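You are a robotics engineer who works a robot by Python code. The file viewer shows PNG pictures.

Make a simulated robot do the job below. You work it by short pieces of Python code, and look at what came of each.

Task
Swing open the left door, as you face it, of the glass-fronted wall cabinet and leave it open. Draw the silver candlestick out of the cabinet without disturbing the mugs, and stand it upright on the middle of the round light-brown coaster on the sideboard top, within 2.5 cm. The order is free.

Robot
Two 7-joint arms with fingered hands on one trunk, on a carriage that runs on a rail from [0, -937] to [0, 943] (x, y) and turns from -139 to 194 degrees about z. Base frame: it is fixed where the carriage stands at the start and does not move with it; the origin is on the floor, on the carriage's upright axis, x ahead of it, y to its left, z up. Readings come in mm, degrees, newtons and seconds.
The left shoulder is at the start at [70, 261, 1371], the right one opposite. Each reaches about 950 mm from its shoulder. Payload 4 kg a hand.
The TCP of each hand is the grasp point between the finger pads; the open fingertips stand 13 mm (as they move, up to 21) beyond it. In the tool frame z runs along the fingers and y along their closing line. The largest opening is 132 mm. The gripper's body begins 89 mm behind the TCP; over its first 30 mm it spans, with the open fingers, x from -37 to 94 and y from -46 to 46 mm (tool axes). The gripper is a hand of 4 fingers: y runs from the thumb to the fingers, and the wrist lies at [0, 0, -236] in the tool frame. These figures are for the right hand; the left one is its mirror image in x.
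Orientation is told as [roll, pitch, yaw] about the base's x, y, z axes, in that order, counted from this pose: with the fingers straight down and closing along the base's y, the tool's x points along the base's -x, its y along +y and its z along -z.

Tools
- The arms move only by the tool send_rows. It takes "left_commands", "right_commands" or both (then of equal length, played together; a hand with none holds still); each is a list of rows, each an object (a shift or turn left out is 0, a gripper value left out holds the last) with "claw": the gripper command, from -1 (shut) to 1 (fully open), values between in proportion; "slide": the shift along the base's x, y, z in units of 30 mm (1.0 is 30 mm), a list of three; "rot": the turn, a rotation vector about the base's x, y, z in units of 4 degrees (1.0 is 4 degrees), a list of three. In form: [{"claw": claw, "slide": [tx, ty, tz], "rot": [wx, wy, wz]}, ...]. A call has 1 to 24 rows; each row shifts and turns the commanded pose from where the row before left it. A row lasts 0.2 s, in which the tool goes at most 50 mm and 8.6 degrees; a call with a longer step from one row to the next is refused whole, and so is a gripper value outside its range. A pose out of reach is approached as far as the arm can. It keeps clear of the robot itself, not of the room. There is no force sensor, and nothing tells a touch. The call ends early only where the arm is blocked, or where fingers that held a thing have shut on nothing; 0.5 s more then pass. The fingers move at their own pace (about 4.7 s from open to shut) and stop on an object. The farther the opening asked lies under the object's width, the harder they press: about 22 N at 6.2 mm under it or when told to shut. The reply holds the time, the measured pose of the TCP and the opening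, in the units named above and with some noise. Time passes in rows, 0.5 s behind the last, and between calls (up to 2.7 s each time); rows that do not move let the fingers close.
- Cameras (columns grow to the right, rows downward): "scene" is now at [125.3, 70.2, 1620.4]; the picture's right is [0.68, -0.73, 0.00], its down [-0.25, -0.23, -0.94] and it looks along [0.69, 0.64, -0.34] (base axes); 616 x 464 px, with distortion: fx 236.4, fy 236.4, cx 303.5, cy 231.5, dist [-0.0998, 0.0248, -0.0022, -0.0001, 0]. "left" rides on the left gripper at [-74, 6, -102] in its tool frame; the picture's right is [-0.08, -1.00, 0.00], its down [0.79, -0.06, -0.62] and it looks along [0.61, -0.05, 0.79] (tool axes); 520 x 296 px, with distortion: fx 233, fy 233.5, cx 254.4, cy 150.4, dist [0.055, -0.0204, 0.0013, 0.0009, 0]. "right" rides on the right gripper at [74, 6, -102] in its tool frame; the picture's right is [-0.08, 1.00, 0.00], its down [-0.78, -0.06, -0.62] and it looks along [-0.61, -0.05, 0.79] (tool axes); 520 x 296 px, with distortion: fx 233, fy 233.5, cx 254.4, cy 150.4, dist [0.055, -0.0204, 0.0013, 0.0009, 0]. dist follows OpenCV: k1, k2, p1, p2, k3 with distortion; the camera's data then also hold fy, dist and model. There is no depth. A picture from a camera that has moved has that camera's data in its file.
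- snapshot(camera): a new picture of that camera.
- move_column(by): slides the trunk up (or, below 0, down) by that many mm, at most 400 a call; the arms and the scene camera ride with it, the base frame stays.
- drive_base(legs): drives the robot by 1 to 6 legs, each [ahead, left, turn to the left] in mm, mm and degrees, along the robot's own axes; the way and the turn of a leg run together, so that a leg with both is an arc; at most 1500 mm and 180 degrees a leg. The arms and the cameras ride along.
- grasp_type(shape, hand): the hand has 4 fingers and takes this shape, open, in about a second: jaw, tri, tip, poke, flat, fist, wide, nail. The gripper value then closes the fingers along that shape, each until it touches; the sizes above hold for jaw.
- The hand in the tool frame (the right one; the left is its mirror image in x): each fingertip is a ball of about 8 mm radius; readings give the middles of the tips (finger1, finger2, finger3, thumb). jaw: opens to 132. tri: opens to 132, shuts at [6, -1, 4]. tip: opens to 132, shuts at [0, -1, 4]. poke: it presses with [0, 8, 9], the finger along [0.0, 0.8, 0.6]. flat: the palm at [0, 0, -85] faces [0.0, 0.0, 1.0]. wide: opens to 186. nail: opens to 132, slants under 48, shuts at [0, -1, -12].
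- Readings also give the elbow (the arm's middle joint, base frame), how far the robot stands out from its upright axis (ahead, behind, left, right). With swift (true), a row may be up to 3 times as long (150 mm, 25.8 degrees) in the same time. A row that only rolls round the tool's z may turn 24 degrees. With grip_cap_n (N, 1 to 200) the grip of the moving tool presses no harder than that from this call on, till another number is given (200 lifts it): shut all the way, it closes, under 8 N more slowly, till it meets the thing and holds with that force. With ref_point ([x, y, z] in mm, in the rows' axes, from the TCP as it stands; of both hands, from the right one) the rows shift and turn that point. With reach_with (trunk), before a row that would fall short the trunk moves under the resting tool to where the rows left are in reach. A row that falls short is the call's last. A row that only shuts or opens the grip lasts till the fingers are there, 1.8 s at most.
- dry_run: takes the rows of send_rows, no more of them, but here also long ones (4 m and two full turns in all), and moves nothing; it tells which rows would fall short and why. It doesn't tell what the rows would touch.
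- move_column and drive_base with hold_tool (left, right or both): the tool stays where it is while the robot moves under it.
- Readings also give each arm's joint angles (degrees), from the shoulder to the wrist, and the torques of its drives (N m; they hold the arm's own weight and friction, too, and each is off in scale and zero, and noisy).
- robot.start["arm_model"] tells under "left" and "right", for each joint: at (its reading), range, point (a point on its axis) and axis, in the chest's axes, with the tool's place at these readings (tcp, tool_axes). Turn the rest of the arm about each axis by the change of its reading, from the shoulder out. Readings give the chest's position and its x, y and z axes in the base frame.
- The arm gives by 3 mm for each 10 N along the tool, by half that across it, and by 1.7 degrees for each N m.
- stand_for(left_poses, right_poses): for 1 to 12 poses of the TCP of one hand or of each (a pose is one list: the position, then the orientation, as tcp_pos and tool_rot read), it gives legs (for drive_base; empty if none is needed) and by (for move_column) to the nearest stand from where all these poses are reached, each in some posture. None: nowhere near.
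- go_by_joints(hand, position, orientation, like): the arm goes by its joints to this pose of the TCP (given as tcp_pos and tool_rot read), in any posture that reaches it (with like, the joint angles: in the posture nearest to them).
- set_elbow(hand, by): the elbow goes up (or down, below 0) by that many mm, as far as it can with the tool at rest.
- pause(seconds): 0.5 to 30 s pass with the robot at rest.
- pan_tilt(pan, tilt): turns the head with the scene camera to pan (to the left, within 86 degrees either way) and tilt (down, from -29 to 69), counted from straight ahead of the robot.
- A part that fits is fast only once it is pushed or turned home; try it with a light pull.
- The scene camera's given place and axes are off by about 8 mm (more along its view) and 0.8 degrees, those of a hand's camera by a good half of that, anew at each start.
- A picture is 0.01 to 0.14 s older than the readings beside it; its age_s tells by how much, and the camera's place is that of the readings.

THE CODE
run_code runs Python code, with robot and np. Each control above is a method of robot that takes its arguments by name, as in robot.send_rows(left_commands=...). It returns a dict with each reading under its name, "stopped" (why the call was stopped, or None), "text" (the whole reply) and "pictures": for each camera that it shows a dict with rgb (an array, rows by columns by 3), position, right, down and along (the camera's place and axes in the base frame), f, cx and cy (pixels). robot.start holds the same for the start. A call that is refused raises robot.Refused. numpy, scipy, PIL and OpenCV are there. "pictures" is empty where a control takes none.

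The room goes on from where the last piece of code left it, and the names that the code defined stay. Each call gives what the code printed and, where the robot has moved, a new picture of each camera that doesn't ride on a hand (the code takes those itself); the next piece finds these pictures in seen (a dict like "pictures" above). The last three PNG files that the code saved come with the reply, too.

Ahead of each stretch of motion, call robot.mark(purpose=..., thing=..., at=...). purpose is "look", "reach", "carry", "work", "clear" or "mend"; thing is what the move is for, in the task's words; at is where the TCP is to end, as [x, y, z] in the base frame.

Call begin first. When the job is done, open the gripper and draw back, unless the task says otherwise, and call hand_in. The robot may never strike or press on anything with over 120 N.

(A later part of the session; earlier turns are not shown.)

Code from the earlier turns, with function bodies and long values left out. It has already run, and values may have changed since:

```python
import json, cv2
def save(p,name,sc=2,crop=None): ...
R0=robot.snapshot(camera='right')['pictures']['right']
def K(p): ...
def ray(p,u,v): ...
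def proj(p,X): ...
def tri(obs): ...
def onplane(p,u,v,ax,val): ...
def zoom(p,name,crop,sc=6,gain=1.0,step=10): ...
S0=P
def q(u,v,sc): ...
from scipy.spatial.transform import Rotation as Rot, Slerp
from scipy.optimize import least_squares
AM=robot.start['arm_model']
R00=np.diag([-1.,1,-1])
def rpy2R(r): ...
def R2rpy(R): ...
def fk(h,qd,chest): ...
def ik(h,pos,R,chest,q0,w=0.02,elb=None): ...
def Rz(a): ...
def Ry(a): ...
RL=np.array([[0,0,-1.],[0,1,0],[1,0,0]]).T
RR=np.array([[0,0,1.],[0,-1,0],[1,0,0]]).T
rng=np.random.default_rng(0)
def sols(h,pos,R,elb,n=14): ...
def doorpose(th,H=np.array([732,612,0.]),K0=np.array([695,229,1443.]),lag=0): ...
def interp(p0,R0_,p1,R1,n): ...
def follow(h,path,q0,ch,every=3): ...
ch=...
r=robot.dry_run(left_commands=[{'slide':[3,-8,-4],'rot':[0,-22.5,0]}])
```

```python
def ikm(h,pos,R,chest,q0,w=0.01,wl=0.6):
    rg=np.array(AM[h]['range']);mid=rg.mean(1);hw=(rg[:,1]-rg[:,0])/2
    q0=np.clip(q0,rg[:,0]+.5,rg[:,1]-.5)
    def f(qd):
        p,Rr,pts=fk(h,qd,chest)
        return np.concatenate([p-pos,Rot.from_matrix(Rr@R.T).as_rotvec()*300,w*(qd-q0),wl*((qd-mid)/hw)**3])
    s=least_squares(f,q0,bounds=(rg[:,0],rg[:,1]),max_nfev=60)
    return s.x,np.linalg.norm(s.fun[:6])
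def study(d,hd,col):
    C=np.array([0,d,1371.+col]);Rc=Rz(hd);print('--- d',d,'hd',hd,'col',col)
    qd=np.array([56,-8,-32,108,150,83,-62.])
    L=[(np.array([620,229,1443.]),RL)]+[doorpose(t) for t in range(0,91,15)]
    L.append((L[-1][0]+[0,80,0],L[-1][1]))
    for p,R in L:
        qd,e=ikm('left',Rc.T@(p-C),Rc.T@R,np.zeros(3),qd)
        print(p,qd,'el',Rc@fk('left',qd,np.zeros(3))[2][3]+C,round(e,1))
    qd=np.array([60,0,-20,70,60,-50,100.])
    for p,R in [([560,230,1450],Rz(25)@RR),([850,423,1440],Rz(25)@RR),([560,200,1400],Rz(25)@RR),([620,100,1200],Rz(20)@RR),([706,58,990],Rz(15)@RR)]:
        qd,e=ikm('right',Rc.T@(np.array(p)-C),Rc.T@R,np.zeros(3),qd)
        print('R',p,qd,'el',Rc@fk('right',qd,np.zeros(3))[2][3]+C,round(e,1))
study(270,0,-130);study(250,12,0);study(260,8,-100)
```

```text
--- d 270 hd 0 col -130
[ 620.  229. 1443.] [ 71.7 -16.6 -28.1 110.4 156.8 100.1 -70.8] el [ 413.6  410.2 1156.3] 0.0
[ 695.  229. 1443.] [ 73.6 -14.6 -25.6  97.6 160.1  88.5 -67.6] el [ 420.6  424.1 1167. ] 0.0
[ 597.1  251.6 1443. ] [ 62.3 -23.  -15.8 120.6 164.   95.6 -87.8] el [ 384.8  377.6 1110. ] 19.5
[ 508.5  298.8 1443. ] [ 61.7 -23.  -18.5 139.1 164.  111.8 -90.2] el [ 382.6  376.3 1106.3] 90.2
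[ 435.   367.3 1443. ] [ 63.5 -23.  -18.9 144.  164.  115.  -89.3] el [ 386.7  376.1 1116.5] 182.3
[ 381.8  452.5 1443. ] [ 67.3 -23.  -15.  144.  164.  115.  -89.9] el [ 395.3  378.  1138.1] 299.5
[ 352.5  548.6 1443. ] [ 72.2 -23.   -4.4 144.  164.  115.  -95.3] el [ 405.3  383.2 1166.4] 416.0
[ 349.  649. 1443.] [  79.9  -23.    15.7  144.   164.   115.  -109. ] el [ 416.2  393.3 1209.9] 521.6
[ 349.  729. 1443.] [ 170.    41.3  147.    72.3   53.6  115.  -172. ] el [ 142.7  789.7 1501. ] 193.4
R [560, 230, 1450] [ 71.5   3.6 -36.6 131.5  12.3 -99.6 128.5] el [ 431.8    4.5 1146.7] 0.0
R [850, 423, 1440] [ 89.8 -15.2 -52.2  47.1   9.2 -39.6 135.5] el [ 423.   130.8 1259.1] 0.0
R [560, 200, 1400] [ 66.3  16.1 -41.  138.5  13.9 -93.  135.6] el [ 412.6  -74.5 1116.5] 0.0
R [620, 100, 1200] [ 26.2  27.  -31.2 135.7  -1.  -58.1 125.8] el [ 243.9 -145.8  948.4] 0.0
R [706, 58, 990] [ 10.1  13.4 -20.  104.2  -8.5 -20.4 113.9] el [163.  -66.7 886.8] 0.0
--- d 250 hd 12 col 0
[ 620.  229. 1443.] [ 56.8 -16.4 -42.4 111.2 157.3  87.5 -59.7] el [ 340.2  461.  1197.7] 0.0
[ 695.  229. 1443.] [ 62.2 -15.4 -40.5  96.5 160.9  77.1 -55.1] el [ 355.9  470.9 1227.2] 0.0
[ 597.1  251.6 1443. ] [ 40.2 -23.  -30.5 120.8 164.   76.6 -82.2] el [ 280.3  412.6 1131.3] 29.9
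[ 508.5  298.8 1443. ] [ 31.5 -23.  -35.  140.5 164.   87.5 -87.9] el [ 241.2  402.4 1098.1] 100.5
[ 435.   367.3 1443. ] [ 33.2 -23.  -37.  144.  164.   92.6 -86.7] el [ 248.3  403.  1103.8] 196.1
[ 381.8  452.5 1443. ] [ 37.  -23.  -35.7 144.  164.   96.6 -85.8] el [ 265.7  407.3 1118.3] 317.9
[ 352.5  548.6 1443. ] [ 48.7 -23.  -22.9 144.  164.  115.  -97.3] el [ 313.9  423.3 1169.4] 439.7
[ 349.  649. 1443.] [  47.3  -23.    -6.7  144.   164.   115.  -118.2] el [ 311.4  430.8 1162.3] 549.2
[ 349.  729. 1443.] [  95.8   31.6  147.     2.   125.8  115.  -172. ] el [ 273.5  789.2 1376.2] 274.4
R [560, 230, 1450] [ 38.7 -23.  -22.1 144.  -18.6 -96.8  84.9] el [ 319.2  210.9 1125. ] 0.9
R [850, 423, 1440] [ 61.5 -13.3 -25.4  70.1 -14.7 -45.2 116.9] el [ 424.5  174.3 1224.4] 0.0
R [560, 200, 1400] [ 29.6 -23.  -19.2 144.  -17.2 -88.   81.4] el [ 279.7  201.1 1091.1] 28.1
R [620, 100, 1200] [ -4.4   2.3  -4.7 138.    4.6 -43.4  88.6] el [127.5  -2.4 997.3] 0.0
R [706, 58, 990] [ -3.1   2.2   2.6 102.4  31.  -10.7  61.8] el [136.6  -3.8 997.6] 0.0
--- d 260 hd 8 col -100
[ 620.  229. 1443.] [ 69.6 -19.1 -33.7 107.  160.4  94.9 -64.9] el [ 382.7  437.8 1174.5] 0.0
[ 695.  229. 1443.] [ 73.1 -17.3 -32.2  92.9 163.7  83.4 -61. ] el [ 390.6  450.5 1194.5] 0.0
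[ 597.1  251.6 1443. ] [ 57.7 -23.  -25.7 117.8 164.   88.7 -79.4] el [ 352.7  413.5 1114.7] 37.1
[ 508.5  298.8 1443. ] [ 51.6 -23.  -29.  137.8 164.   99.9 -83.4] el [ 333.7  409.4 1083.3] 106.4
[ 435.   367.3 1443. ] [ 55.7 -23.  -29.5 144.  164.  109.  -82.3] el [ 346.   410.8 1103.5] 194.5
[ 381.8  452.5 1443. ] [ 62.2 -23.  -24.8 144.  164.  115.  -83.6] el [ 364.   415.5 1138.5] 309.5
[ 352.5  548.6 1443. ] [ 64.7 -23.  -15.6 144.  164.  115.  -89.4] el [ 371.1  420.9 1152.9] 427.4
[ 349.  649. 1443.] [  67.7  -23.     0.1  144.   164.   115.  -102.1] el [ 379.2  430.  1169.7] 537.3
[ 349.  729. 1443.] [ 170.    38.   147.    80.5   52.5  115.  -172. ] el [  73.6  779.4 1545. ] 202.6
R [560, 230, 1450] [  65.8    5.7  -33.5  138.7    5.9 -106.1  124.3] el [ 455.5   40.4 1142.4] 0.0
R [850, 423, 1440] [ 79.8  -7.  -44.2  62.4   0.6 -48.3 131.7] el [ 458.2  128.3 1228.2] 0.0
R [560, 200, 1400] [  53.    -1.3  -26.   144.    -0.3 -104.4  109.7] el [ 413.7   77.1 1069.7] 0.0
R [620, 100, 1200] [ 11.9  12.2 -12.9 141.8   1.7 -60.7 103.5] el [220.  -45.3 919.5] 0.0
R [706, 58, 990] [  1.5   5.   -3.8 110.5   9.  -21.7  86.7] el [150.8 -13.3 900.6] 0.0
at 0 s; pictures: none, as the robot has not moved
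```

```python
RLd=np.array([[0,1,0.],[0,0,1],[1,0,0]]).T
def study(d,hd,col,Rh,q0,lagf=0):
    C=np.array([0,d,1371.+col]);Rc=Rz(hd);print('--- d',d,'hd',hd,'col',col)
    qd=np.array(q0,float)
    L=[(np.array([620,229,1443.]),Rh)]+[(doorpose(t)[0],Rz(-t*(1-lagf))@Rh) for t in range(0,91,5)]
    L.append((L[-1][0]-70*L[-1][1][:,2],L[-1][1]))
    for i,(p,R) in enumerate(L):
        qd,e=ikm('left',Rc.T@(p-C),Rc.T@R,np.zeros(3),qd)
        if i%2==1 or i in(0,len(L)-1): print(p,qd,'el',Rc@fk('left',qd,np.zeros(3))[2][3]+C,round(e,1))
study(250,12,0,RL,[58,-8,-52,97,-29,-83,140])
study(250,12,0,RLd,[58,-8,-52,97,-29,-83,-130])
study(250,12,0,RLd,[58,-8,-52,97,-29,-83,50])
study(260,5,-130,RL,[58,-8,-52,97,-29,-83,140])
```

```text
--- d 250 hd 12 col 0
[ 620.  229. 1443.] [ 59.3 -15.4 -62.5 101.2 -27.  -87.9 142.9] el [ 343.6  461.  1204.1] 0.0
[ 695.  229. 1443.] [ 64.9 -14.2 -61.7  87.9 -22.4 -77.5 148.8] el [ 358.9  472.4 1234.1] 0.0
[ 629.1  241.2 1443. ] [ 60.3  -7.5 -61.2 107.7 -16.1 -79.9 142.3] el [ 348.2  513.3 1203.1] 0.0
[ 566.2  264.8 1443. ] [ 55.6  -1.6 -58.  124.8  -7.9 -81.  135.5] el [ 331.   549.6 1174.6] 0.0
[ 508.5  298.8 1443. ] [ 51.9   5.8 -52.2 139.7   4.8 -80.7 130.7] el [ 310.2  596.1 1155.6] 0.0
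[ 457.5  342.4 1443. ] [  39.   -23.   -21.1  144.    22.4 -100.2   90.1] el [ 277.3  416.3 1126.3] 34.7
[ 414.8  394.2 1443. ] [  46.6  -22.7    7.1  144.    56.8 -115.    87.8] el [ 309.5  439.2 1156.3] 57.6
[ 381.8  452.5 1443. ] [ 139.4   77.8 -114.2  144.   164.    -9.9   41.8] el [  17.3  886.6 1443.6] 7.9
[ 359.4  515.8 1443. ] [ 40.   83.9 -11.9 135.3 164.  -37.3  39.8] el [ -10.9  892.6 1355.6] 0.0
[ 348.4  581.9 1443. ] [ 25.9  62.1  14.4 123.4 152.3 -68.2  53.8] el [  43.2  866.4 1233.8] 0.0
[ 349.  649. 1443.] [ 36.4  50.4  15.7 106.5 152.3 -93.1  58.8] el [ 111.2  839.5 1203. ] 0.0
[ 349.  719. 1443.] [  40.1   52.1   16.7   93.4  153.8 -104.1   57.4] el [ 114.   847.5 1221. ] 0.0
--- d 250 hd 12 col 0
[ 620.  229. 1443.] [ 50.1 -23.  -54.8  99.7 -35.3 -81.6  41.8] el [ 310.4  409.9 1171.1] 0.0
[ 695.  229. 1443.] [ 63.9 -15.  -60.5  87.7 -23.4 -77.   57.5] el [ 356.3  467.1 1229.6] 0.0
[ 629.1  241.2 1443. ] [ 68.   -2.  -68.3 108.7 -11.4 -81.6  62.6] el [ 364.   551.3 1242.7] 0.0
[ 566.2  264.8 1443. ] [ 68.5   8.6 -69.3 125.7  -3.7 -80.3  63.7] el [ 351.9  619.1 1244.9] 0.0
[ 508.5  298.8 1443. ] [ 68.4  21.1 -67.6 139.6   4.7 -73.6  64.6] el [ 321.8  694.7 1250.1] 0.0
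[ 457.5  342.4 1443. ] [ 114.7   47.6 -113.9  144.   -12.6  -42.7  114.2] el [ 208.2  822.8 1473.1] 0.0
[ 414.8  394.2 1443. ] [ 113.    65.5 -112.   143.   -25.4  -15.4  121.3] el [ 113.5  875.4 1430.7] 0.0
[ 381.8  452.5 1443. ] [ 78.   78.7 -74.7 139.2 -17.7  12.5 109.3] el [  39.2  892.7 1357.8] 0.0
[ 359.4  515.8 1443. ] [ 68.7  86.4 -66.5 131.6  -2.9  37.1  94.2] el [ -10.8  892.8 1363.7] 0.0
[ 348.4  581.9 1443. ] [ 67.3  86.5 -65.1 117.7  -1.6  61.1  93. ] el [ -11.6  892.8 1363.4] 0.0
[ 349.  649. 1443.] [ 68.6  80.7 -64.4 100.3  -3.1  83.2  95. ] el [  24.   893.1 1351.3] 0.0
[ 349.  719. 1443.] [ 69.5  79.7 -64.4  87.2  -3.4  95.4  95.2] el [  30.2  892.9 1350.6] 0.0
--- d 250 hd 12 col 0
[ 620.  229. 1443.] [ 62.8 -13.  -65.5 101.8 -23.8 -89.7  57. ] el [ 353.5  477.9 1219.7] 0.0
[ 695.  229. 1443.] [ 71.  -10.  -68.5  89.1 -16.5 -80.   66.5] el [ 372.   500.4 1264.1] 0.0
[ 629.1  241.2 1443. ] [ 72.6   0.7 -72.6 109.2  -8.7 -82.2  68.4] el [ 370.3  569.6 1268.4] 0.0
[ 566.2  264.8 1443. ] [ 72.   10.7 -72.4 125.9  -2.7 -80.   68.1] el [ 354.6  632.7 1265.2] 0.0
[ 508.5  298.8 1443. ] [ 71.4  23.  -70.5 139.6   4.4 -72.5  68.3] el [ 321.5  706.  1267.5] 0.0
[ 457.5  342.4 1443. ] [ 114.7   47.6 -113.9  144.   -12.6  -42.7  114.2] el [ 208.2  822.8 1473.1] 0.0
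[ 414.8  394.2 1443. ] [ 113.    65.5 -112.   143.   -25.4  -15.4  121.3] el [ 113.5  875.4 1430.7] 0.0
[ 381.8  452.5 1443. ] [ 78.   78.7 -74.7 139.2 -17.7  12.5 109.3] el [  39.2  892.7 1357.8] 0.0
[ 359.4  515.8 1443. ] [ 68.7  86.4 -66.5 131.6  -2.9  37.1  94.2] el [ -10.8  892.8 1363.7] 0.0
[ 348.4  581.9 1443. ] [ 67.3  86.5 -65.1 117.7  -1.6  61.1  93. ] el [ -11.6  892.8 1363.4] 0.0
[ 349.  649. 1443.] [ 68.6  80.7 -64.4 100.3  -3.1  83.2  95. ] el [  24.   893.1 1351.3] 0.0
[ 349.  719. 1443.] [ 69.5  79.7 -64.4  87.2  -3.4  95.4  95.2] el [  30.2  892.9 1350.6] 0.0
--- d 260 hd 5 col -130
[ 620.  229. 1443.] [ 76.5 -15.3 -52.3  99.4 -17.  -98.7 137.3] el [ 403.9  434.6 1177.4] 0.0
[ 695.  229. 1443.] [ 80.4 -11.8 -53.9  87.4 -11.7 -87.2 143.1] el [ 411.9  456.6 1198.9] 0.0
[ 629.1  241.2 1443. ] [ 78.   -5.6 -53.  106.9  -3.5 -92.2 140.2] el [ 415.2  496.9 1182.8] 0.0
[ 566.2  264.8 1443. ] [ 76.    0.  -49.  123.4   6.4 -95.6 138.1] el [ 414.1  534.5 1170.5] 0.0
[ 508.5  298.8 1443. ] [ 74.8   7.3 -42.2 137.3  20.8 -96.3 138.4] el [ 408.6  584.6 1166. ] 0.0
[ 457.5  342.4 1443. ] [  66.9  -15.1  -15.3  144.    27.9 -115.   111.7] el [ 395.5  451.1 1128.4] 7.0
[ 414.8  394.2 1443. ] [  71.3   -4.4    3.4  144.    62.4 -115.   118.3] el [ 409.9  531.1 1151.3] 30.6
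[ 381.8  452.5 1443. ] [  70.8    2.1   21.6  144.    89.1 -115.   121.1] el [ 404.2  582.7 1146.3] 15.4
[ 359.4  515.8 1443. ] [ 58.2  31.3  24.3 137.7 114.  -86.8 111.3] el [ 307.8  754.6 1101. ] 0.0
[ 348.4  581.9 1443. ] [ 53.9  41.3  28.  123.  133.4 -86.9  96.3] el [ 258.3  802.6 1104.2] 0.0
[ 349.  649. 1443.] [ 56.1  45.4  26.5 105.3 145.8 -96.9  86.4] el [ 246.4  819.9 1123.9] 0.0
[ 349.  719. 1443.] [  57.9   51.2   26.3   92.   149.7 -105.3   81.5] el [ 223.5  842.  1146.7] 0.0
at 0 s; pictures: none, as the robot has not moved
```

```python
RLu=np.array([[0,-1,0.],[0,0,-1],[1,0,0]]).T
def hyaw(t): return -np.interp(t,[0,50,90],[8,58,82])
def study(d,hd,col,Rh,q0):
    C=np.array([0,d,1371.+col]);Rc=Rz(hd);print('--- d',d,'hd',hd,'col',col)
    qd=np.array(q0,float)
    L=[(np.array([620,240,1443.]),Rz(hyaw(0))@Rh)]+[(doorpose(t)[0],Rz(hyaw(t))@Rh) for t in range(0,91,5)]
    L.append((L[-1][0]-70*L[-1][1][:,2],L[-1][1]))
    for i,(p,R) in enumerate(L):
        qd,e=ikm('left',Rc.T@(p-C),Rc.T@R,np.zeros(3),qd)
        if i==0: qpre=qd
        if i%2==1 or i in(0,len(L)-1): print(p,qd,'el',Rc@fk('left',qd,np.zeros(3))[2][3]+C,round(e,1))
    qd=np.array([60,0,-20,70,20,-50,100.])
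    for p,R in [([640,325,1450],Rz(25)@RR),([850,423,1440],Rz(25)@RR),([640,325,1460],Rz(25)@RR),([650,200,1250],Rz(22)@RR),([706,58,990],Rz(15)@RR)]:
        qd,e=ikm('right',Rc.T@(np.array(p)-C),Rc.T@R,np.zeros(3),qd)
        print('R',p,qd,'el',Rc@fk('right',qd,np.zeros(3))[2][3]+C,round(e,1))
    q0=np.array(AM['left']['at'])
    for t in np.linspace(0,1,11):
        p,R,pts=fk('left',q0+(qpre-q0)*t,np.zeros(3));print('lin',Rc@p+C,Rc@pts[3]+C)
study(190,16,0,RLu,[65,-10,-65,100,-20,-88,-120])
```

```text
--- d 190 hd 16 col 0
[ 620.  240. 1443.] [  68.1    1.7  -68.1  112.6   -9.1  -80.5 -117.4] el [ 337.4  539.6 1242.4] 0.0
[ 695.  229. 1443.] [  74.8    0.9  -72.    97.3   -6.1  -68.9 -110.3] el [ 350.3  537.2 1282.2] 0.0
[ 629.1  241.2 1443. ] [  77.9   12.9  -76.3  114.3    0.2  -66.  -106.1] el [ 329.8  611.8 1300.7] 0.0
[ 566.2  264.8 1443. ] [  80.    25.4  -78.2  127.6    4.6  -57.7 -103.5] el [ 290.9  682.6 1316.5] 0.0
[ 508.5  298.8 1443. ] [ 84.   40.5 -82.  136.4   6.8 -41.9 -99.2] el [ 225.6  753.5 1343.8] 0.0
[ 457.5  342.4 1443. ] [ 91.5  56.7 -90.2 138.7   1.7 -17.9 -90.3] el [ 135.7  806.7 1377. ] 0.0
[ 414.8  394.2 1443. ] [ 88.2  69.  -86.2 133.6 -10.8   9.6 -78.1] el [  59.1  828.6 1367.8] 0.0
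[ 381.8  452.5 1443. ] [ 76.2  77.7 -73.2 129.4  -8.1  29.1 -80.9] el [   0.1  833.7 1353.9] 0.0
[ 359.4  515.8 1443. ] [ 71.3  83.  -68.6 121.1  -3.7  48.4 -85.2] el [ -34.2  832.7 1357.9] 0.0
[ 348.4  581.9 1443. ] [ 69.7  83.  -66.6 108.5  -2.9  67.1 -85.8] el [ -34.8  832.6 1357. ] 0.0
[ 349.  649. 1443.] [ 70.5  78.1 -65.3  91.7  -4.3  85.4 -84.3] el [  -4.2  833.4 1348.2] 0.0
[ 339.3  718.3 1443. ] [ 71.7  76.6 -65.2  77.9  -4.7  97.8 -84. ] el [   5.1  833.2 1347.7] 0.0
R [640, 325, 1450] [ 48.   -5.6 -38.7 118.4 -20.6 -81.7 119.3] el [ 403.1   92.1 1142.3] 0.0
R [850, 423, 1440] [ 66.4  -7.1 -37.8  64.9 -16.9 -45.8 134.2] el [ 454.4  116.3 1246.4] 0.0
R [640, 325, 1460] [ 52.4  -0.8 -42.3 118.6 -17.4 -84.2 125.3] el [ 428.9   69.  1162.1] 0.0
R [650, 200, 1250] [ 14.5  13.4 -32.3 126.4 -28.2 -53.6 128.2] el [ 271.4  -76.9 1023. ] 0.0
R [706, 58, 990] [ -3.6  -1.8   2.3  91.6 -34.9   2.4 123.2] el [144.2 -29.6 997.3] 0.0
lin [ 217.3  824.2 1588.6] [ -42.6  689.7 1663.7]
lin [ 247.8  896.6 1512.1] [ -85.5  746.2 1597.9]
lin [ 303.   936.6 1440.7] [-105.   789.5 1516.9]
lin [ 377.2  944.6 1383.9] [ -97.8  817.5 1430. ]
lin [ 462.1  921.4 1346.4] [ -63.9  828.5 1346.5]
lin [ 548.4  867.2 1329. ] [  -7.1  821.7 1275.5]
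lin [ 625.9  781.6 1330.7] [  65.9  796.6 1223.8]
lin [ 682.7  666.1 1349.2] [ 146.3  753.8 1195.5]
lin [ 706.2  527.4 1379.9] [ 224.4  694.8 1191.3]
lin [ 686.   379.  1414.7] [ 290.7  622.2 1208.7]
lin [ 620.  240. 1443.] [ 337.4  539.6 1242.4]
at 0 s; pictures: none, as the robot has not moved
```

```python
def show(r,hs=('left','right')):
    print('stopped',r['stopped'],'t',r.get('clock'))
    for h in hs:
        for k in('tcp_pos','tool_rot','grip_width','joint angles','joint torques','elbow','fingertips'): print(' ',h,k,r.get(h+'_'+k))
    for k in('robot x, y, heading','chest position','head pan, tilt'): print(' ',k,r.get(k))
robot.mark(purpose='reach',thing='left door of the wall cabinet',at=[695,229,1443])
r=robot.drive_base(legs=[[0,190,16]]);print(r['text']);S1a=r['pictures'].get('scene')
robot.mark(purpose='look',thing='wall cabinet and coaster',at=r['left_tcp_pos'])
r=robot.pan_tilt(pan=4,tilt=22);show(r);S1=r['pictures']['scene'];last=r
save(S1,'s1.png',2.5)
```

```text
clock: 2.2
left_tcp_pos: [214.4, 829.3, 1586.4]
left_tool_rot: [-0.2, 0.0, 16.1]
left_grip_width: 132.0
left_shape: jaw
left_fingertips: [[-23.5, 74.3, 4.6], [-1.2, 73.8, 4.9], [23.4, 73.6, 4.5], [0.1, -76.2, 3.8]]
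left_joint angles: [0.9, 141.6, 1.0, 59.1, -43.3, 115.2, -109.8]
left_joint torques: [6.55, 15.0, 5.98, -5.56, 1.14, 0.08, 0.09]
left_elbow: [-46.3, 691.3, 1661.7]
right_tcp_pos: [462.7, 337.0, 1569.2]
right_tool_rot: [-0.1, -0.1, 16.2]
right_grip_width: 131.8
right_shape: jaw
right_fingertips: [[22.8, 73.2, 4.7], [0.1, 73.7, 5.1], [-22.5, 73.5, 5.2], [0.1, -75.7, 4.2]]
right_joint angles: [137.0, 2.7, -82.7, 64.3, 132.0, -115.2, -15.4]
right_joint torques: [15.89, 5.84, 4.42, -5.25, -0.77, -0.02, 0.09]
right_elbow: [379.2, 41.4, 1645.3]
trunk travel left (down, up): [-848.0, 92.0]
robot x, y, heading: [-2.0, 186.9, 16.0]
stands out: [528.0, 488.0, 958.0, 1319.0]
chest position: [0.7, 194.0, 1370.0]
chest axes: [[0.9607, 0.2776, -0.0003], [-0.2776, 0.9607, -0.002], [-0.0003, 0.002, 1.0]]
head pan, tilt: [43.0, 20.1]
stopped None t 3.6
  left tcp_pos [215.6, 825.6, 1589.1]
  left tool_rot [-0.1, 0.0, 16.1]
  left grip_width 132.0
  left joint angles [0.9, 141.6, 1.0, 59.1, -43.3, 115.2, -109.8]
  left joint torques [6.93, 14.26, 5.53, -5.25, 1.02, -0.02, 0.12]
  left elbow [-46.3, 691.3, 1661.7]
  left fingertips [[-23.5, 74.3, 4.6], [-1.2, 73.8, 4.9], [23.4, 73.6, 4.5], [0.1, -76.2, 3.8]]
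  right tcp_pos [463.1, 333.0, 1569.9]
  right tool_rot [0.0, -0.1, 16.2]
  right grip_width 131.8
  right joint angles [137.0, 2.7, -82.7, 64.3, 132.0, -115.2, -15.4]
  right joint torques [15.82, 5.22, 4.43, -4.99, -0.73, 0.11, 0.09]
  right elbow [377.4, 42.8, 1647.4]
  right fingertips [[22.8, 73.2, 4.7], [0.1, 73.7, 5.1], [-22.5, 73.5, 5.2], [0.1, -75.7, 4.2]]
  robot x, y, heading [-2.0, 186.7, 16.0]
  chest position [0.6, 190.3, 1369.9]
  head pan, tilt [4.0, 22.0]
Traceback (most recent call last):
  File "code9", line 10, in <module>
    r=robot.pan_tilt(pan=4,tilt=22);show(r);S1=r['pictures']['scene'];last=r
                                               ~~~~~~~~~~~~~^^^^^^^^^
KeyError: 'scene'
at 4 s; pictures: scene
```

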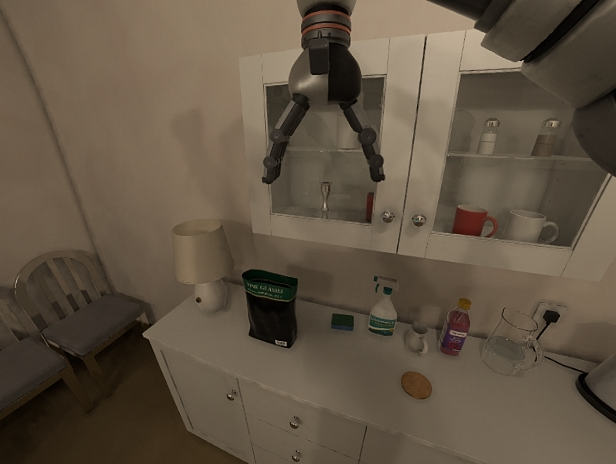

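```python
last=r;S1=seen['scene']
def snap(c,n=4):
    ps=[robot.snapshot(camera=c)['pictures'][c] for i in range(n)]
    p=dict(ps[-1]);p['rgb']=np.mean([x['rgb'] for x in ps],0).round().astype(np.uint8)
    for k in('position','right','down','along'): p[k]=np.mean([x[k] for x in ps],0)
    return p
S1=snap('scene',2);R1=snap('right',2)
print(robot.snapshot(camera='scene')['text'][:300])
print(S1['position'],R1['position'])
zoom(S1,'a.png',(235,160,465,270),6,1.3)
zoom(R1,'b.png',(0,0,520,296),3,1.3,20)
save(S1,'s1.png',2.5)
```

```text
taken
[ 144.3  240.2 1617. ] [ 389.4  319.5 1670. ]
at 4 s; pictures: a.png, b.png, s1.png
```

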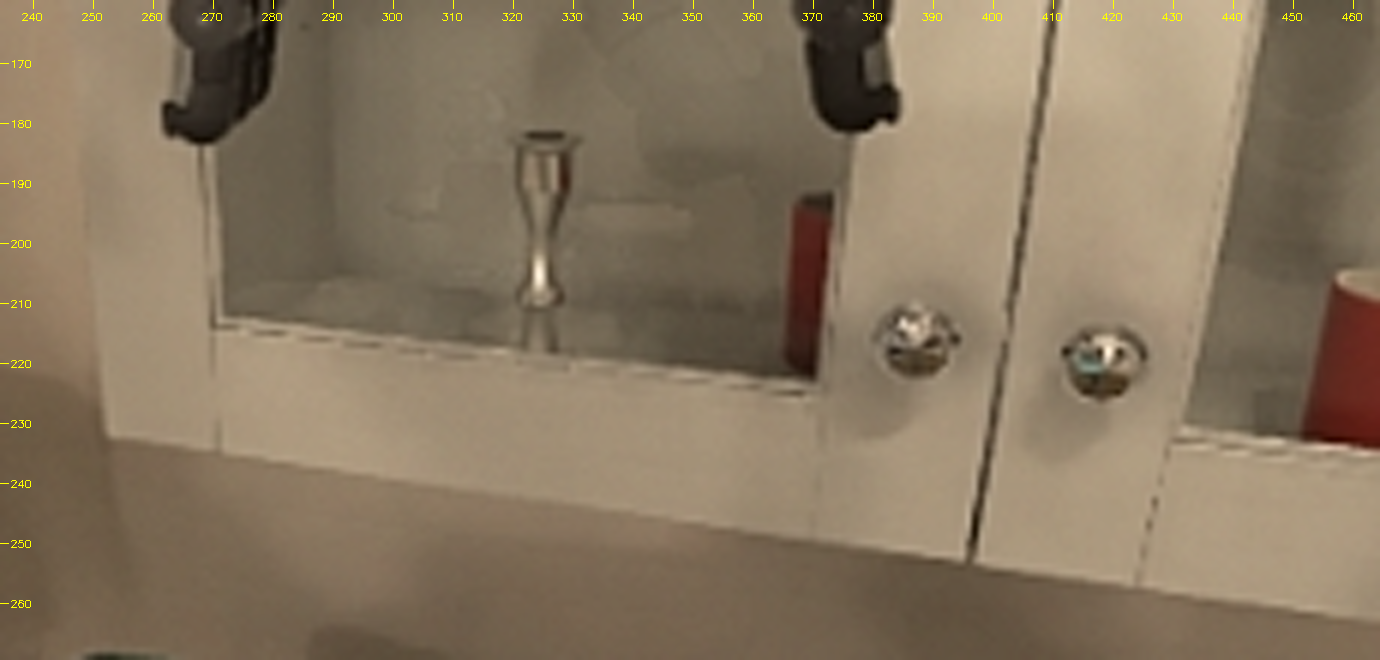

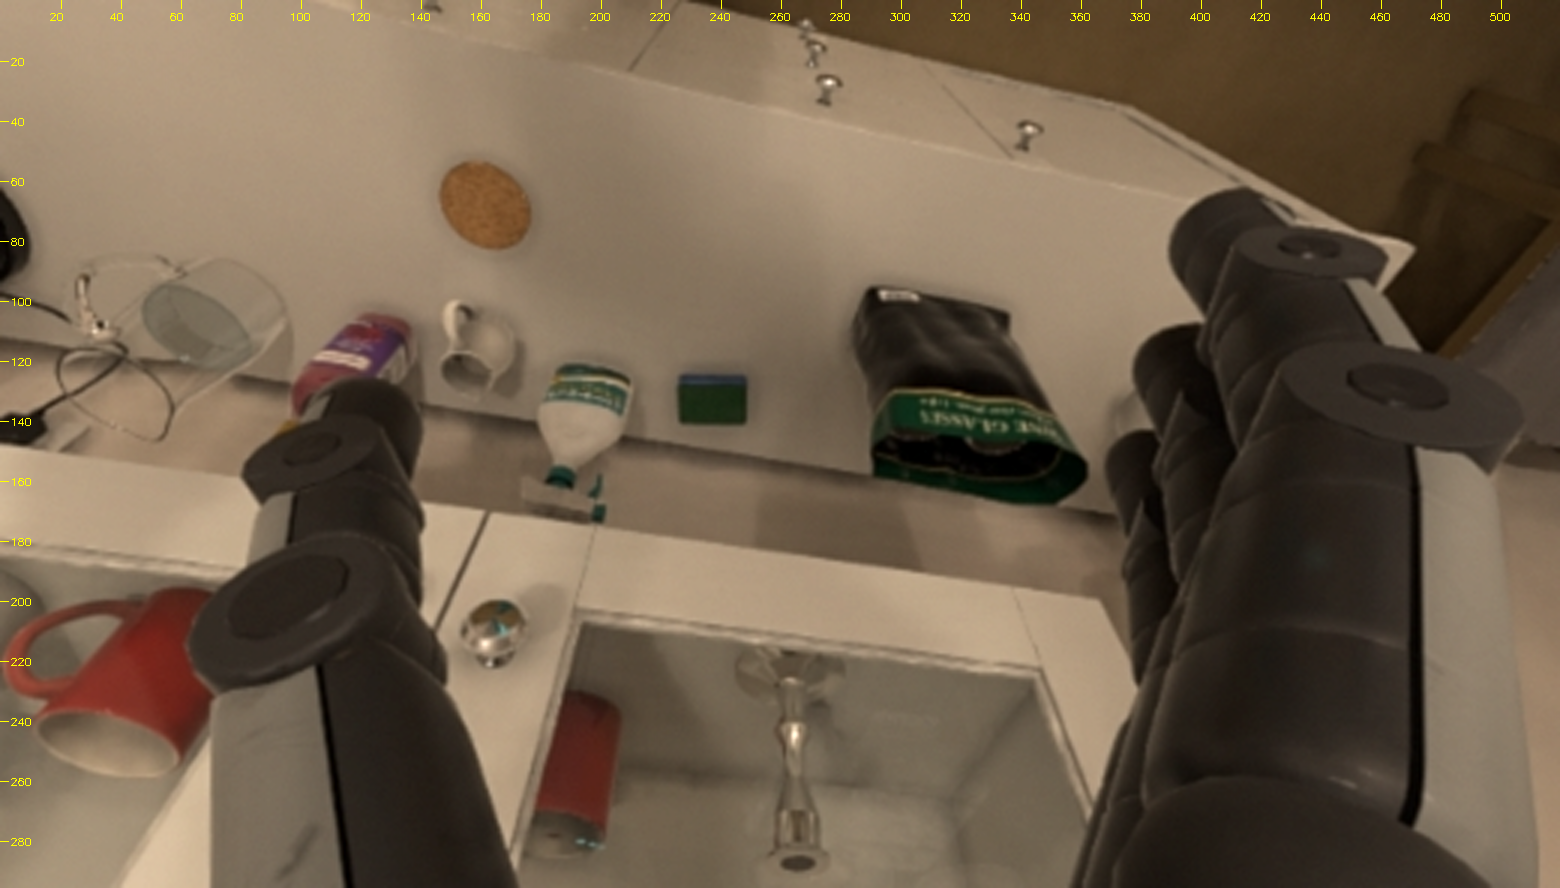

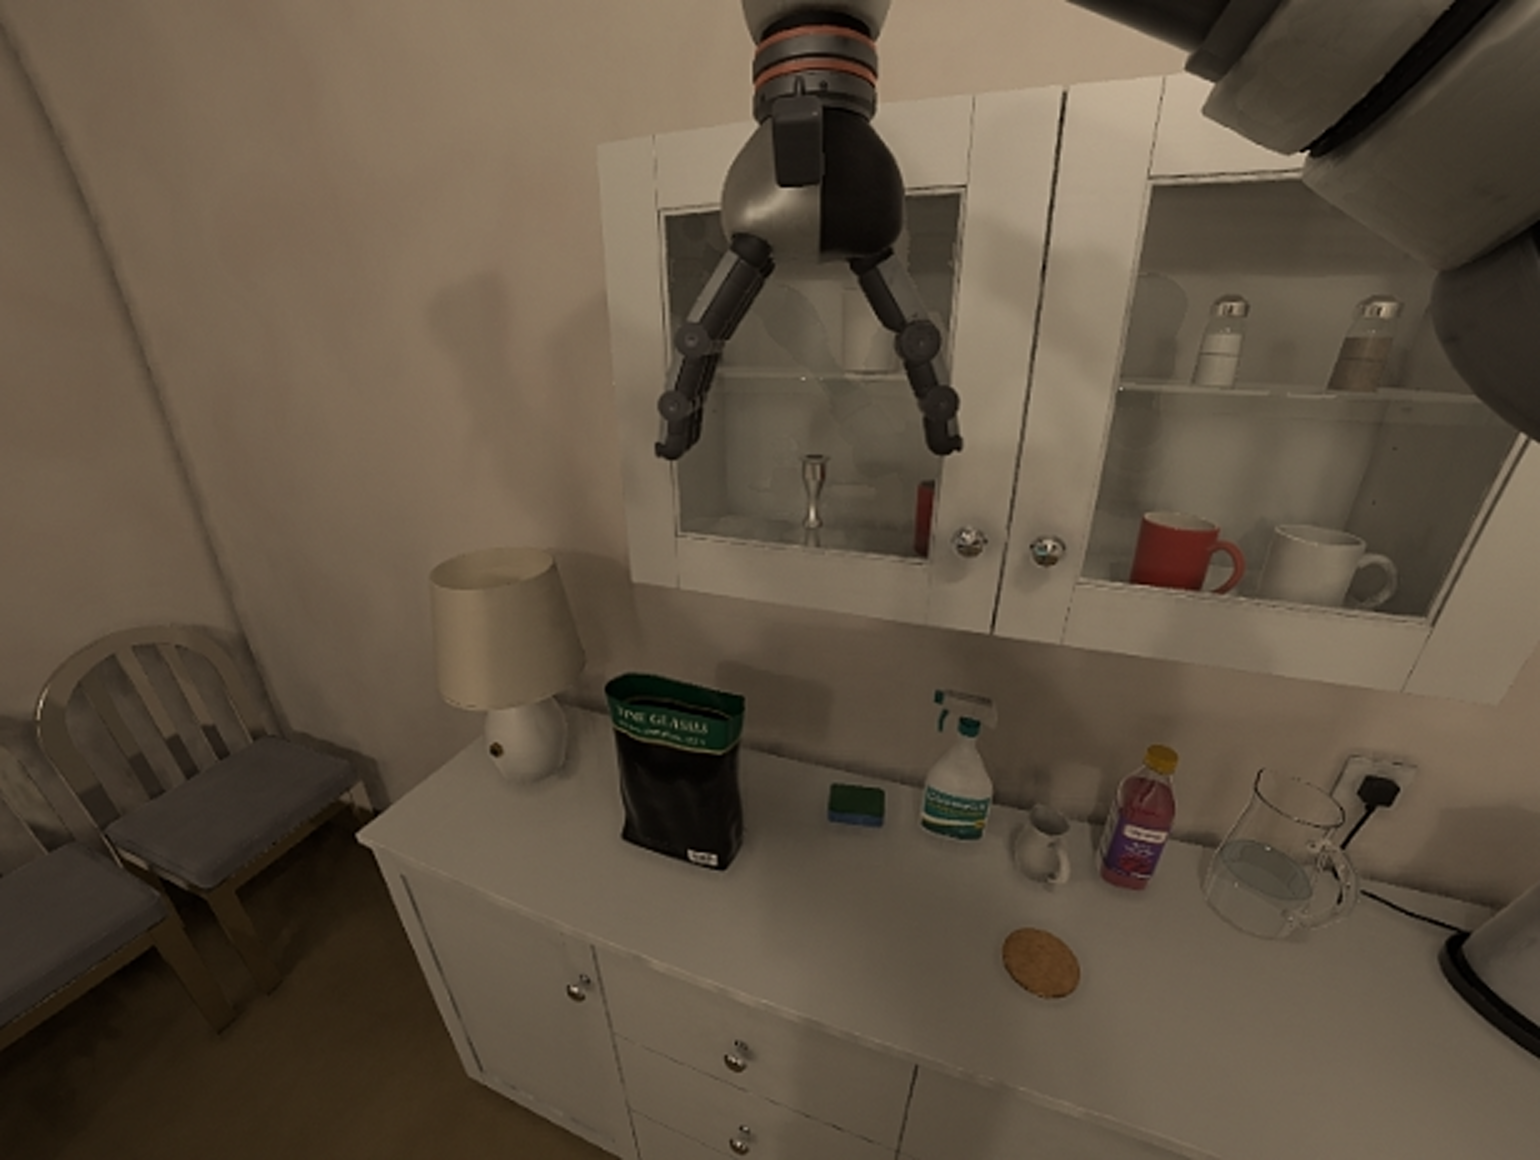

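```python
zoom(R1,'a.png',(135,160,295,296),8,1.3)
zoom(R1,'b.png',(300,180,400,290),8,1.3)
zoom(S1,'c.png',(380,340,450,440),8,1.5)
def coaster(p,u,v,rad=25):
    im=p['rgb'].astype(float);m=np.zeros(im.shape[:2],bool);m[max(0,v-rad):v+rad,u-rad:u+rad]=1
    s=(im[...,0]-im[...,2])/(im[...,0]+1)
    th=(np.percentile(s[m],20)+s[v-3:v+3,u-3:u+3].mean())/2
    n,lab=cv2.connectedComponents((m&(s>th)).astype(np.uint8));yy,xx=np.nonzero(lab==lab[v,u]);return xx.mean(),yy.mean()
CS={'S0':coaster(S0,441,411),'R0':coaster(R0,274,78),'S1':coaster(S1,416,385),'R1':coaster(R1,161,68)};print(CS)
```

```text
{'S0': (np.float64(440.5853658536585), np.float64(410.94756097560975)), 'R0': (np.float64(274.0134228187919), np.float64(78.19127516778524)), 'S1': (np.float64(415.8753799392097), np.float64(384.7963525835866)), 'R1': (np.float64(161.35163204747775), np.float64(68.04154302670624))}
at 4 s; pictures: a.png, b.png, c.png
```

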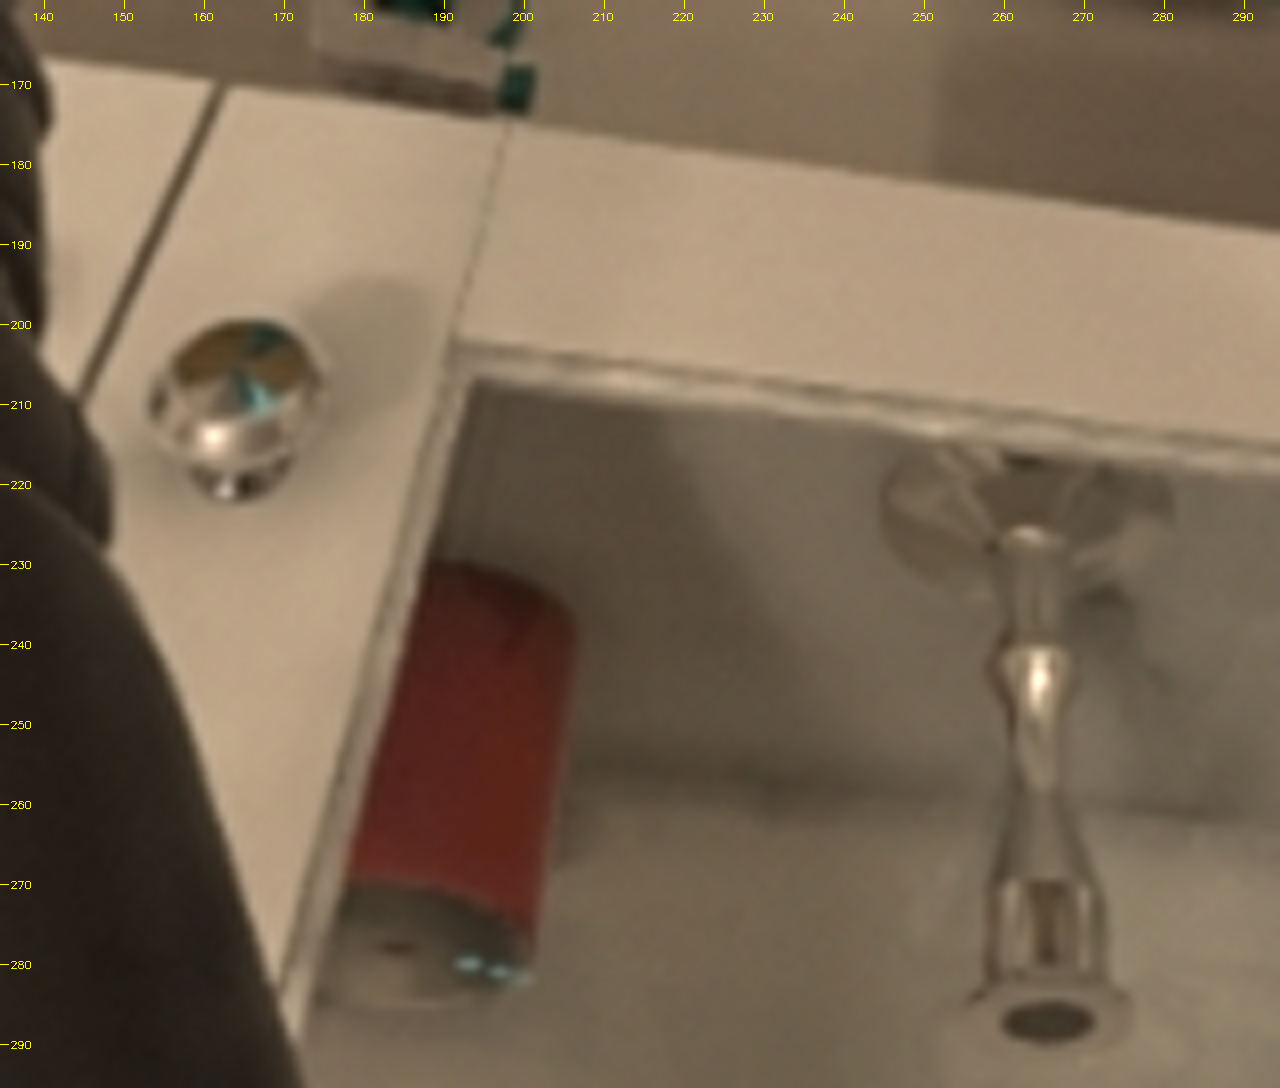

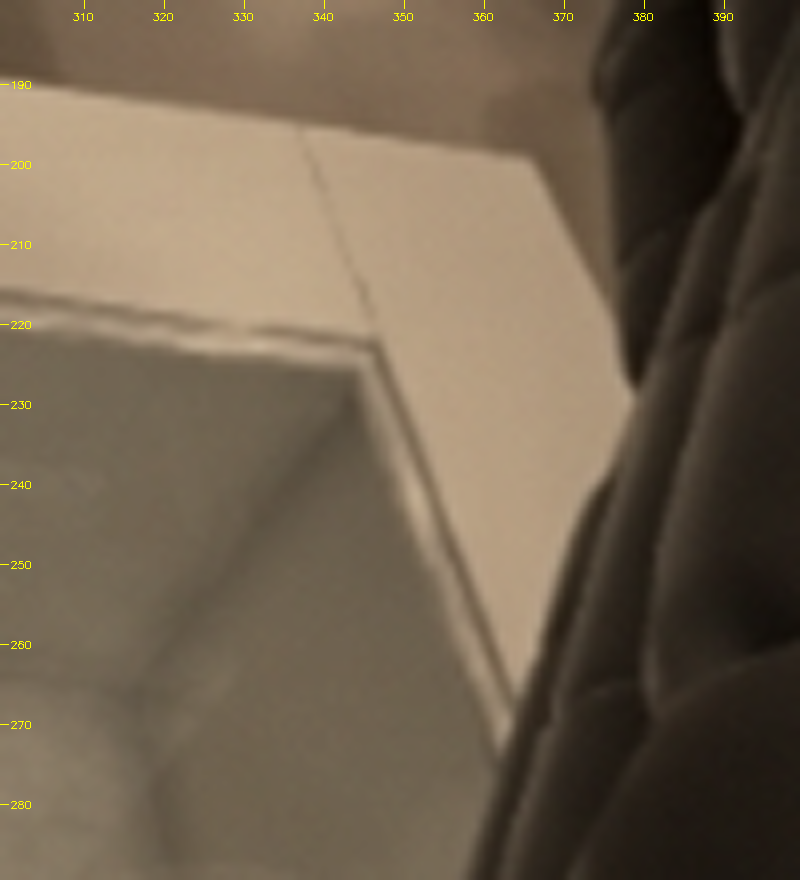

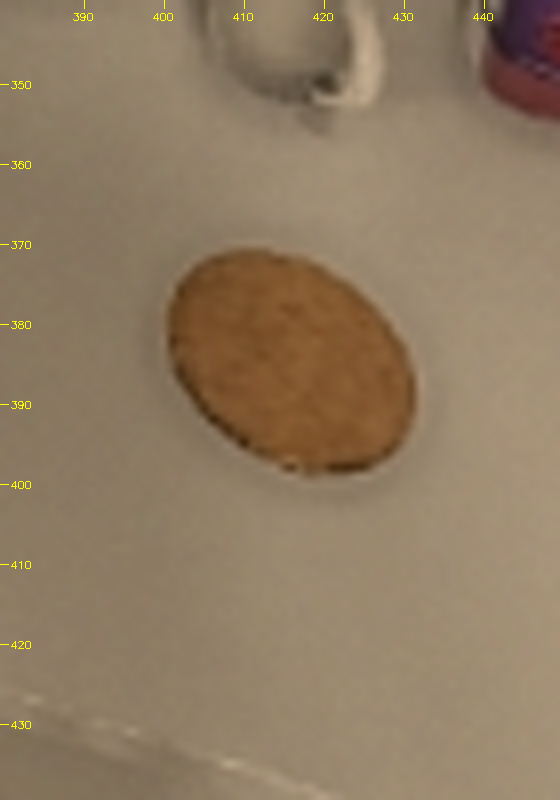

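```python
PIC={'S0':S0,'S1':S1,'R0':R0,'R1':R1}
OB={'coaster':dict(CS),
'seamB':{'S0':(428.3,262.3),'R0':(360.6,168.0),'S1':(396.0,253.2),'R1':(162.2,170.0)},
'rstB':{'S0':(456.6,271.2),'R0':(324.5,169.4),'S1':(424,257)},
'rgl':{'S0':(463.2,246.6),'R0':(333.6,196.7),'S1':(429.5,233)},
'rknob':{'S0':(448.3,231),'R0':(364.4,205),'S1':(418.6,219.8)},
'lknob':{'S0':(417.6,224.2),'S1':(387.3,216.2),'R1':(164.2,209.2)},
'LBL':{'S0':(305.8,226.2),'S1':(252.2,232.2),'R1':(366.2,199.3)},
'lstB':{'S0':(320.2,230),'S1':(271.2,235),'R1':(336.8,195)},
'lgl':{'S0':(320.6,211.8),'S1':(270.2,213.8),'R1':(346.6,222.5)},
'ctop':{'S0':(374.6,189.0),'S1':(325.3,182.1),'R1':(265.7,287.2)},
'cbulge':{'S0':(372.4,213.5),'S1':(324.4,209),'R1':(264,243.5)},
'seamT':{'S0':(464.4,47.8),'S1':q(1065,87,2.5)},
'corner':{'S0':q(543,741,2.5),'S1':q(356,836,2.5),'R1':q(1414,243,3)},
'cap':{'S0':q(1304,845,2.5),'R0':q(484,331,2),'S1':q(1162,753,2.5)},
}
def corr(p,e):
    Rm=np.array([p['right'],p['down'],p['along']]).T
    R2=Rm@Rot.from_rotvec(np.radians(e[3:])).as_matrix()
    o=dict(p);o['position']=p['position']+Rm@e[:3];o['right'],o['down'],o['along']=R2.T;return o
def ba(known={}):
    names=[n for n in OB if n not in known]
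    X0=np.array([tri([(PIC[k],*uv) for k,uv in OB[n].items()])[0] for n in names])
    sig=np.array([4,4,7,.5,.5,.5]+[2.5,2.5,4,.3,.3,.3]*2)
    def f(x):
        E={'S':x[:6],'R':x[6:12],'L':x[12:18]};X=dict(zip(names,x[18:].reshape(-1,3)));X.update(known)
        C={k:corr(p,E[k[0]]) for k,p in PIC.items()}
        r=[x[:18]/sig]
        for n in OB:
            for k,uv in OB[n].items(): r.append((proj(C[k],X[n])[0]-uv)/0.5)
        zs=[X[n][2] for n in('seamB','rstB','LBL','lstB')];r.append((np.array(zs)-np.mean(zs))/.5)
        r.append((X['seamT']-X['seamB'])[:2]/1.)
        return np.concatenate(r)
    s=least_squares(f,np.concatenate([np.zeros(18),X0.ravel()]))
    sd=np.sqrt(np.diag(np.linalg.inv(s.jac.T@s.jac)))
    print('cost',s.cost,len(s.fun)-len(s.x));print(np.round(s.x[:18],2).tolist())
    X=dict(zip(names,s.x[18:].reshape(-1,3)))
    for i,n in enumerate(names): print(n,X[n],sd[18+3*i:21+3*i])
    return {'S':s.x[:6],'R':s.x[6:12],'L':s.x[12:18]},X
E,X=ba()
R1c=corr(R1,E['R']);S1c=corr(S1,E['S'])
xd=X['seamB'][0]
print('knob foot',onplane(R1c,164.4,215.8,0,xd))
for z in (1355,1360,1365): print('base',onplane(R1c,244.2,222,2,z),onplane(R1c,281.2,223.5,2,z),'can',onplane(R1c,206.5,238,2,z),onplane(R1c,190,230,2,z),'corner',onplane(R1c,316,266,2,z))
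```

```text
cost 9.445999937917623 50
[-3.29, 3.05, -5.56, -0.32, -0.47, 0.22, -1.11, 1.56, 0.29, -0.27, 0.27, 0.07, -0.0, 0.0, -0.0, 0.0, -0.0, -0.0]
coaster [736.4  61.4 842.4] [3.7 2.7 5.7]
seamB [ 748.8  203.5 1321.1] [2.  2.3 3.2]
rstB [ 748.1  131.9 1321.2] [2.2 2.3 3.2]
rgl [ 751.   131.6 1389.3] [2.7 2.3 3.4]
rknob [ 728.   166.9 1427.9] [2.6 2.3 3.2]
lknob [ 724.4  240.2 1429.6] [2.9 2.3 3.3]
LBL [ 747.3  651.8 1321.2] [2.8 2.9 3.2]
lstB [ 748.   581.9 1321.2] [2.7 2.7 3.2]
lgl [ 747.5  580.6 1392. ] [4.4 3.6 4. ]
ctop [ 864.2  440.  1475.7] [5.8 3.  3.8]
cbulge [ 863.6  440.  1387.8] [5.4 3.  4.1]
seamT [ 748.8  203.8 1814.7] [2.2 2.3 3.6]
corner [ 562.3 1146.5  846.5] [ 5.  11.8 10.7]
cap [ 938.5  -68.4 1079.2] [5.6 3.2 5.5]
knob foot [ 748.8  238.5 1425.3]
base [ 840.8  390.1 1355. ] [ 829.4  473.6 1355. ] can [ 921.2  312.2 1355. ] [ 895.1  272.  1355. ] corner [ 998.1  620.3 1355. ]
base [ 833.6  389.  1360. ] [ 822.5  471.1 1360. ] can [ 912.8  312.3 1360. ] [ 887.1  272.7 1360. ] corner [ 988.5  615.5 1360. ]
base [ 826.5  387.9 1365. ] [ 815.5  468.7 1365. ] can [ 904.4  312.4 1365. ] [ 879.1  273.5 1365. ] corner [ 978.9  610.7 1365. ]
at 4 s; pictures: none, as the robot has not moved
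```

```python
Cc=np.array([0.6,190.3,1370.]);Rc=Rz(16.1)
def FK(h,qd):
    p,R,pts=fk(h,qd,np.zeros(3));return Rc@p+Cc,Rc@R,pts@Rc.T+Cc
def IK(h,p,R,q0,**k): return ikm(h,Rc.T@(np.array(p,float)-Cc),Rc.T@R,np.zeros(3),np.array(q0,float),**k)
def cur(r,h): return np.array(r[h+'_tcp_pos'],float),rpy2R(r[h+'_tool_rot'])
def rows(p0,R0_,path,claw=None):
    out=[]
    for i,(p,R) in enumerate(path):
        d={'slide':((np.array(p)-p0)/30).tolist(),'rot':(Rot.from_matrix(R@R0_.T).as_rotvec(degrees=True)/4).tolist()}
        if claw is not None: d['claw']=float(claw[i] if np.ndim(claw) else claw)
        out.append(d);p0,R0_=np.array(p),R
    return out
def mx(rs): return max(np.linalg.norm(x['slide'])*30 for x in rs).round(1),max(np.linalg.norm(x['rot'])*4 for x in rs).round(1)
def sim(h,path,q0,every=3,**k):
    qd=np.array(q0,float)
    for i,(p,R) in enumerate(path):
        qd,e=IK(h,p,R,qd,**k)
        if i%every==every-1 or i==len(path)-1: 
            pts=FK(h,qd)[2];print(i,np.array(p),qd,'el',pts[3],'wr',pts[5],round(e,1))
    return qd
qR0=np.array(last['right_joint angles']);qL0=np.array(last['left_joint angles'])
qRw,e=IK('right',[620,20,1280],Rz(22)@RR,[20,20,-30,135,0,-60,120]);print(qRw,e)
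qLw,e=IK('left',[640,251,1428],Rz(-8)@RLu,[68,2,-68,112,-9,-80,-117]);print(qLw,e)
for h,a,b in(('right',qR0,qRw),('left',qL0,qLw)):
    for t in np.linspace(0,1,11):
        p,R,pts=FK(h,a+(b-a)*t);print(h,p,'z',np.round(R[:,2],2).tolist(),'x',np.round(R[:,0],2).tolist(),'el',pts[3],'wr',pts[5])
```

```text
[ -4.6  40.8  -8.2 144.   -9.1 -47.  135.8] 0.009761957209501956
[  70.7    5.5  -71.9  110.4   -8.   -76.2 -111.8] 0.00046656215427014284
right [ 463.2  332.7 1569.2] z [0.0, -0.0, -1.0] x [-0.96, -0.28, -0.0] el [ 378.5   41.7 1646. ] wr [ 463.   332.7 1805.6]
right [ 520.2  357.4 1498.8] z [0.0, 0.12, -0.99] x [-1.0, -0.05, -0.01] el [ 441.    33.1 1579.3] wr [ 519.7  329.6 1733.5]
right [ 566.4  377.1 1433.9] z [0.02, 0.27, -0.96] x [-0.98, 0.2, 0.04] el [ 485.5   18.8 1500.3] wr [ 562.5  312.8 1661.3]
right [ 606.6  386.4 1378. ] z [0.06, 0.44, -0.9] x [-0.88, 0.45, 0.16] el [ 509.4   -1.7 1414.5] wr [ 593.1  282.2 1589.8]
right [ 644.   378.7 1331.5] z [0.14, 0.59, -0.8] x [-0.69, 0.63, 0.35] el [ 511.6  -28.6 1328.1] wr [ 610.9  239.2 1519.5]
right [ 678.3  348.9 1293. ] z [0.27, 0.69, -0.67] x [-0.44, 0.71, 0.55] el [ 492.8  -61.4 1247.2] wr [ 613.8  186.2 1451.9]
right [ 704.7  295.6 1262.1] z [0.44, 0.71, -0.54] x [-0.17, 0.66, 0.73] el [ 455.6  -99.3 1177.7] wr [ 599.9  127.  1390.4]
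right [ 715.6  223.6 1241.2] z [0.62, 0.66, -0.42] x [0.03, 0.51, 0.86] el [ 403.8 -140.8 1124.2] wr [ 568.5   66.7 1339.4]
right [ 705.4  143.6 1235.3] z [0.78, 0.56, -0.29] x [0.12, 0.31, 0.94] el [ 342.5 -184.2 1090. ] wr [ 521.8   10.9 1303. ]
right [ 672.5   70.8 1248.4] z [0.88, 0.45, -0.15] x [0.1, 0.13, 0.99] el [ 277.5 -227.8 1076.5] wr [ 464.1  -35.4 1283.4]
right [ 620.   20. 1280.] z [0.93, 0.37, 0.0] x [-0.0, -0.0, 1.0] el [ 214.7 -269.5 1083.4] wr [ 400.8  -68.6 1280. ]
left [ 216.6  824.6 1587.6] z [-0.0, -0.0, -1.0] x [-0.96, -0.28, 0.0] el [ -42.9  689.8 1662.8] wr [ 216.8  824.7 1823.9]
left [ 243.8  897.2 1513.6] z [0.33, -0.08, -0.94] x [-0.9, -0.32, -0.29] el [ -86.7  744.5 1598.8] wr [ 164.9  917.1 1735.4]
left [ 295.8  939.  1443.3] z [0.62, -0.15, -0.77] x [-0.75, -0.41, -0.52] el [-107.4  787.1 1520. ] wr [ 148.9  975.  1624.9]
left [ 367.9  949.9 1385.9] z [0.83, -0.18, -0.53] x [-0.53, -0.55, -0.65] el [-101.4  815.6 1435.4] wr [ 172.1  993.5 1510.8]
left [ 452.5  929.7 1346.4] z [0.95, -0.17, -0.28] x [-0.32, -0.7, -0.64] el [ -68.9  828.5 1354.2] wr [ 229.1  970.7 1411.8]
left [ 540.5  877.9 1326.5] z [0.99, -0.13, -0.07] x [-0.14, -0.83, -0.54] el [ -13.3  824.5 1285.2] wr [ 306.6  908.  1342.4]
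left [ 621.4  793.9 1325.8] z [1.0, -0.07, 0.07] x [-0.04, -0.93, -0.37] el [  58.9  803.4 1235.1] wr [ 386.3  810.6 1310. ]
left [ 683.   679.2 1342.1] z [0.99, -0.03, 0.12] x [-0.01, -0.98, -0.19] el [ 139.1  765.2 1207.8] wr [ 448.6  687.2 1313.7]
left [ 712.1  540.6 1370.5] z [0.99, -0.04, 0.11] x [-0.03, -1.0, -0.05] el [ 217.9  711.2 1204.2] wr [ 477.4  549.2 1344.5]
left [ 698.5  391.6 1402.7] z [0.99, -0.08, 0.06] x [-0.08, -1.0, 0.02] el [ 285.9  643.4 1221.8] wr [ 463.4  410.2 1388. ]
left [ 640.  251. 1428.] z [0.99, -0.14, 0.0] x [-0.14, -0.99, 0.0] el [ 335.7  565.  1255.3] wr [ 406.   283.9 1428. ]
at 4 s; pictures: none, as the robot has not moved
```

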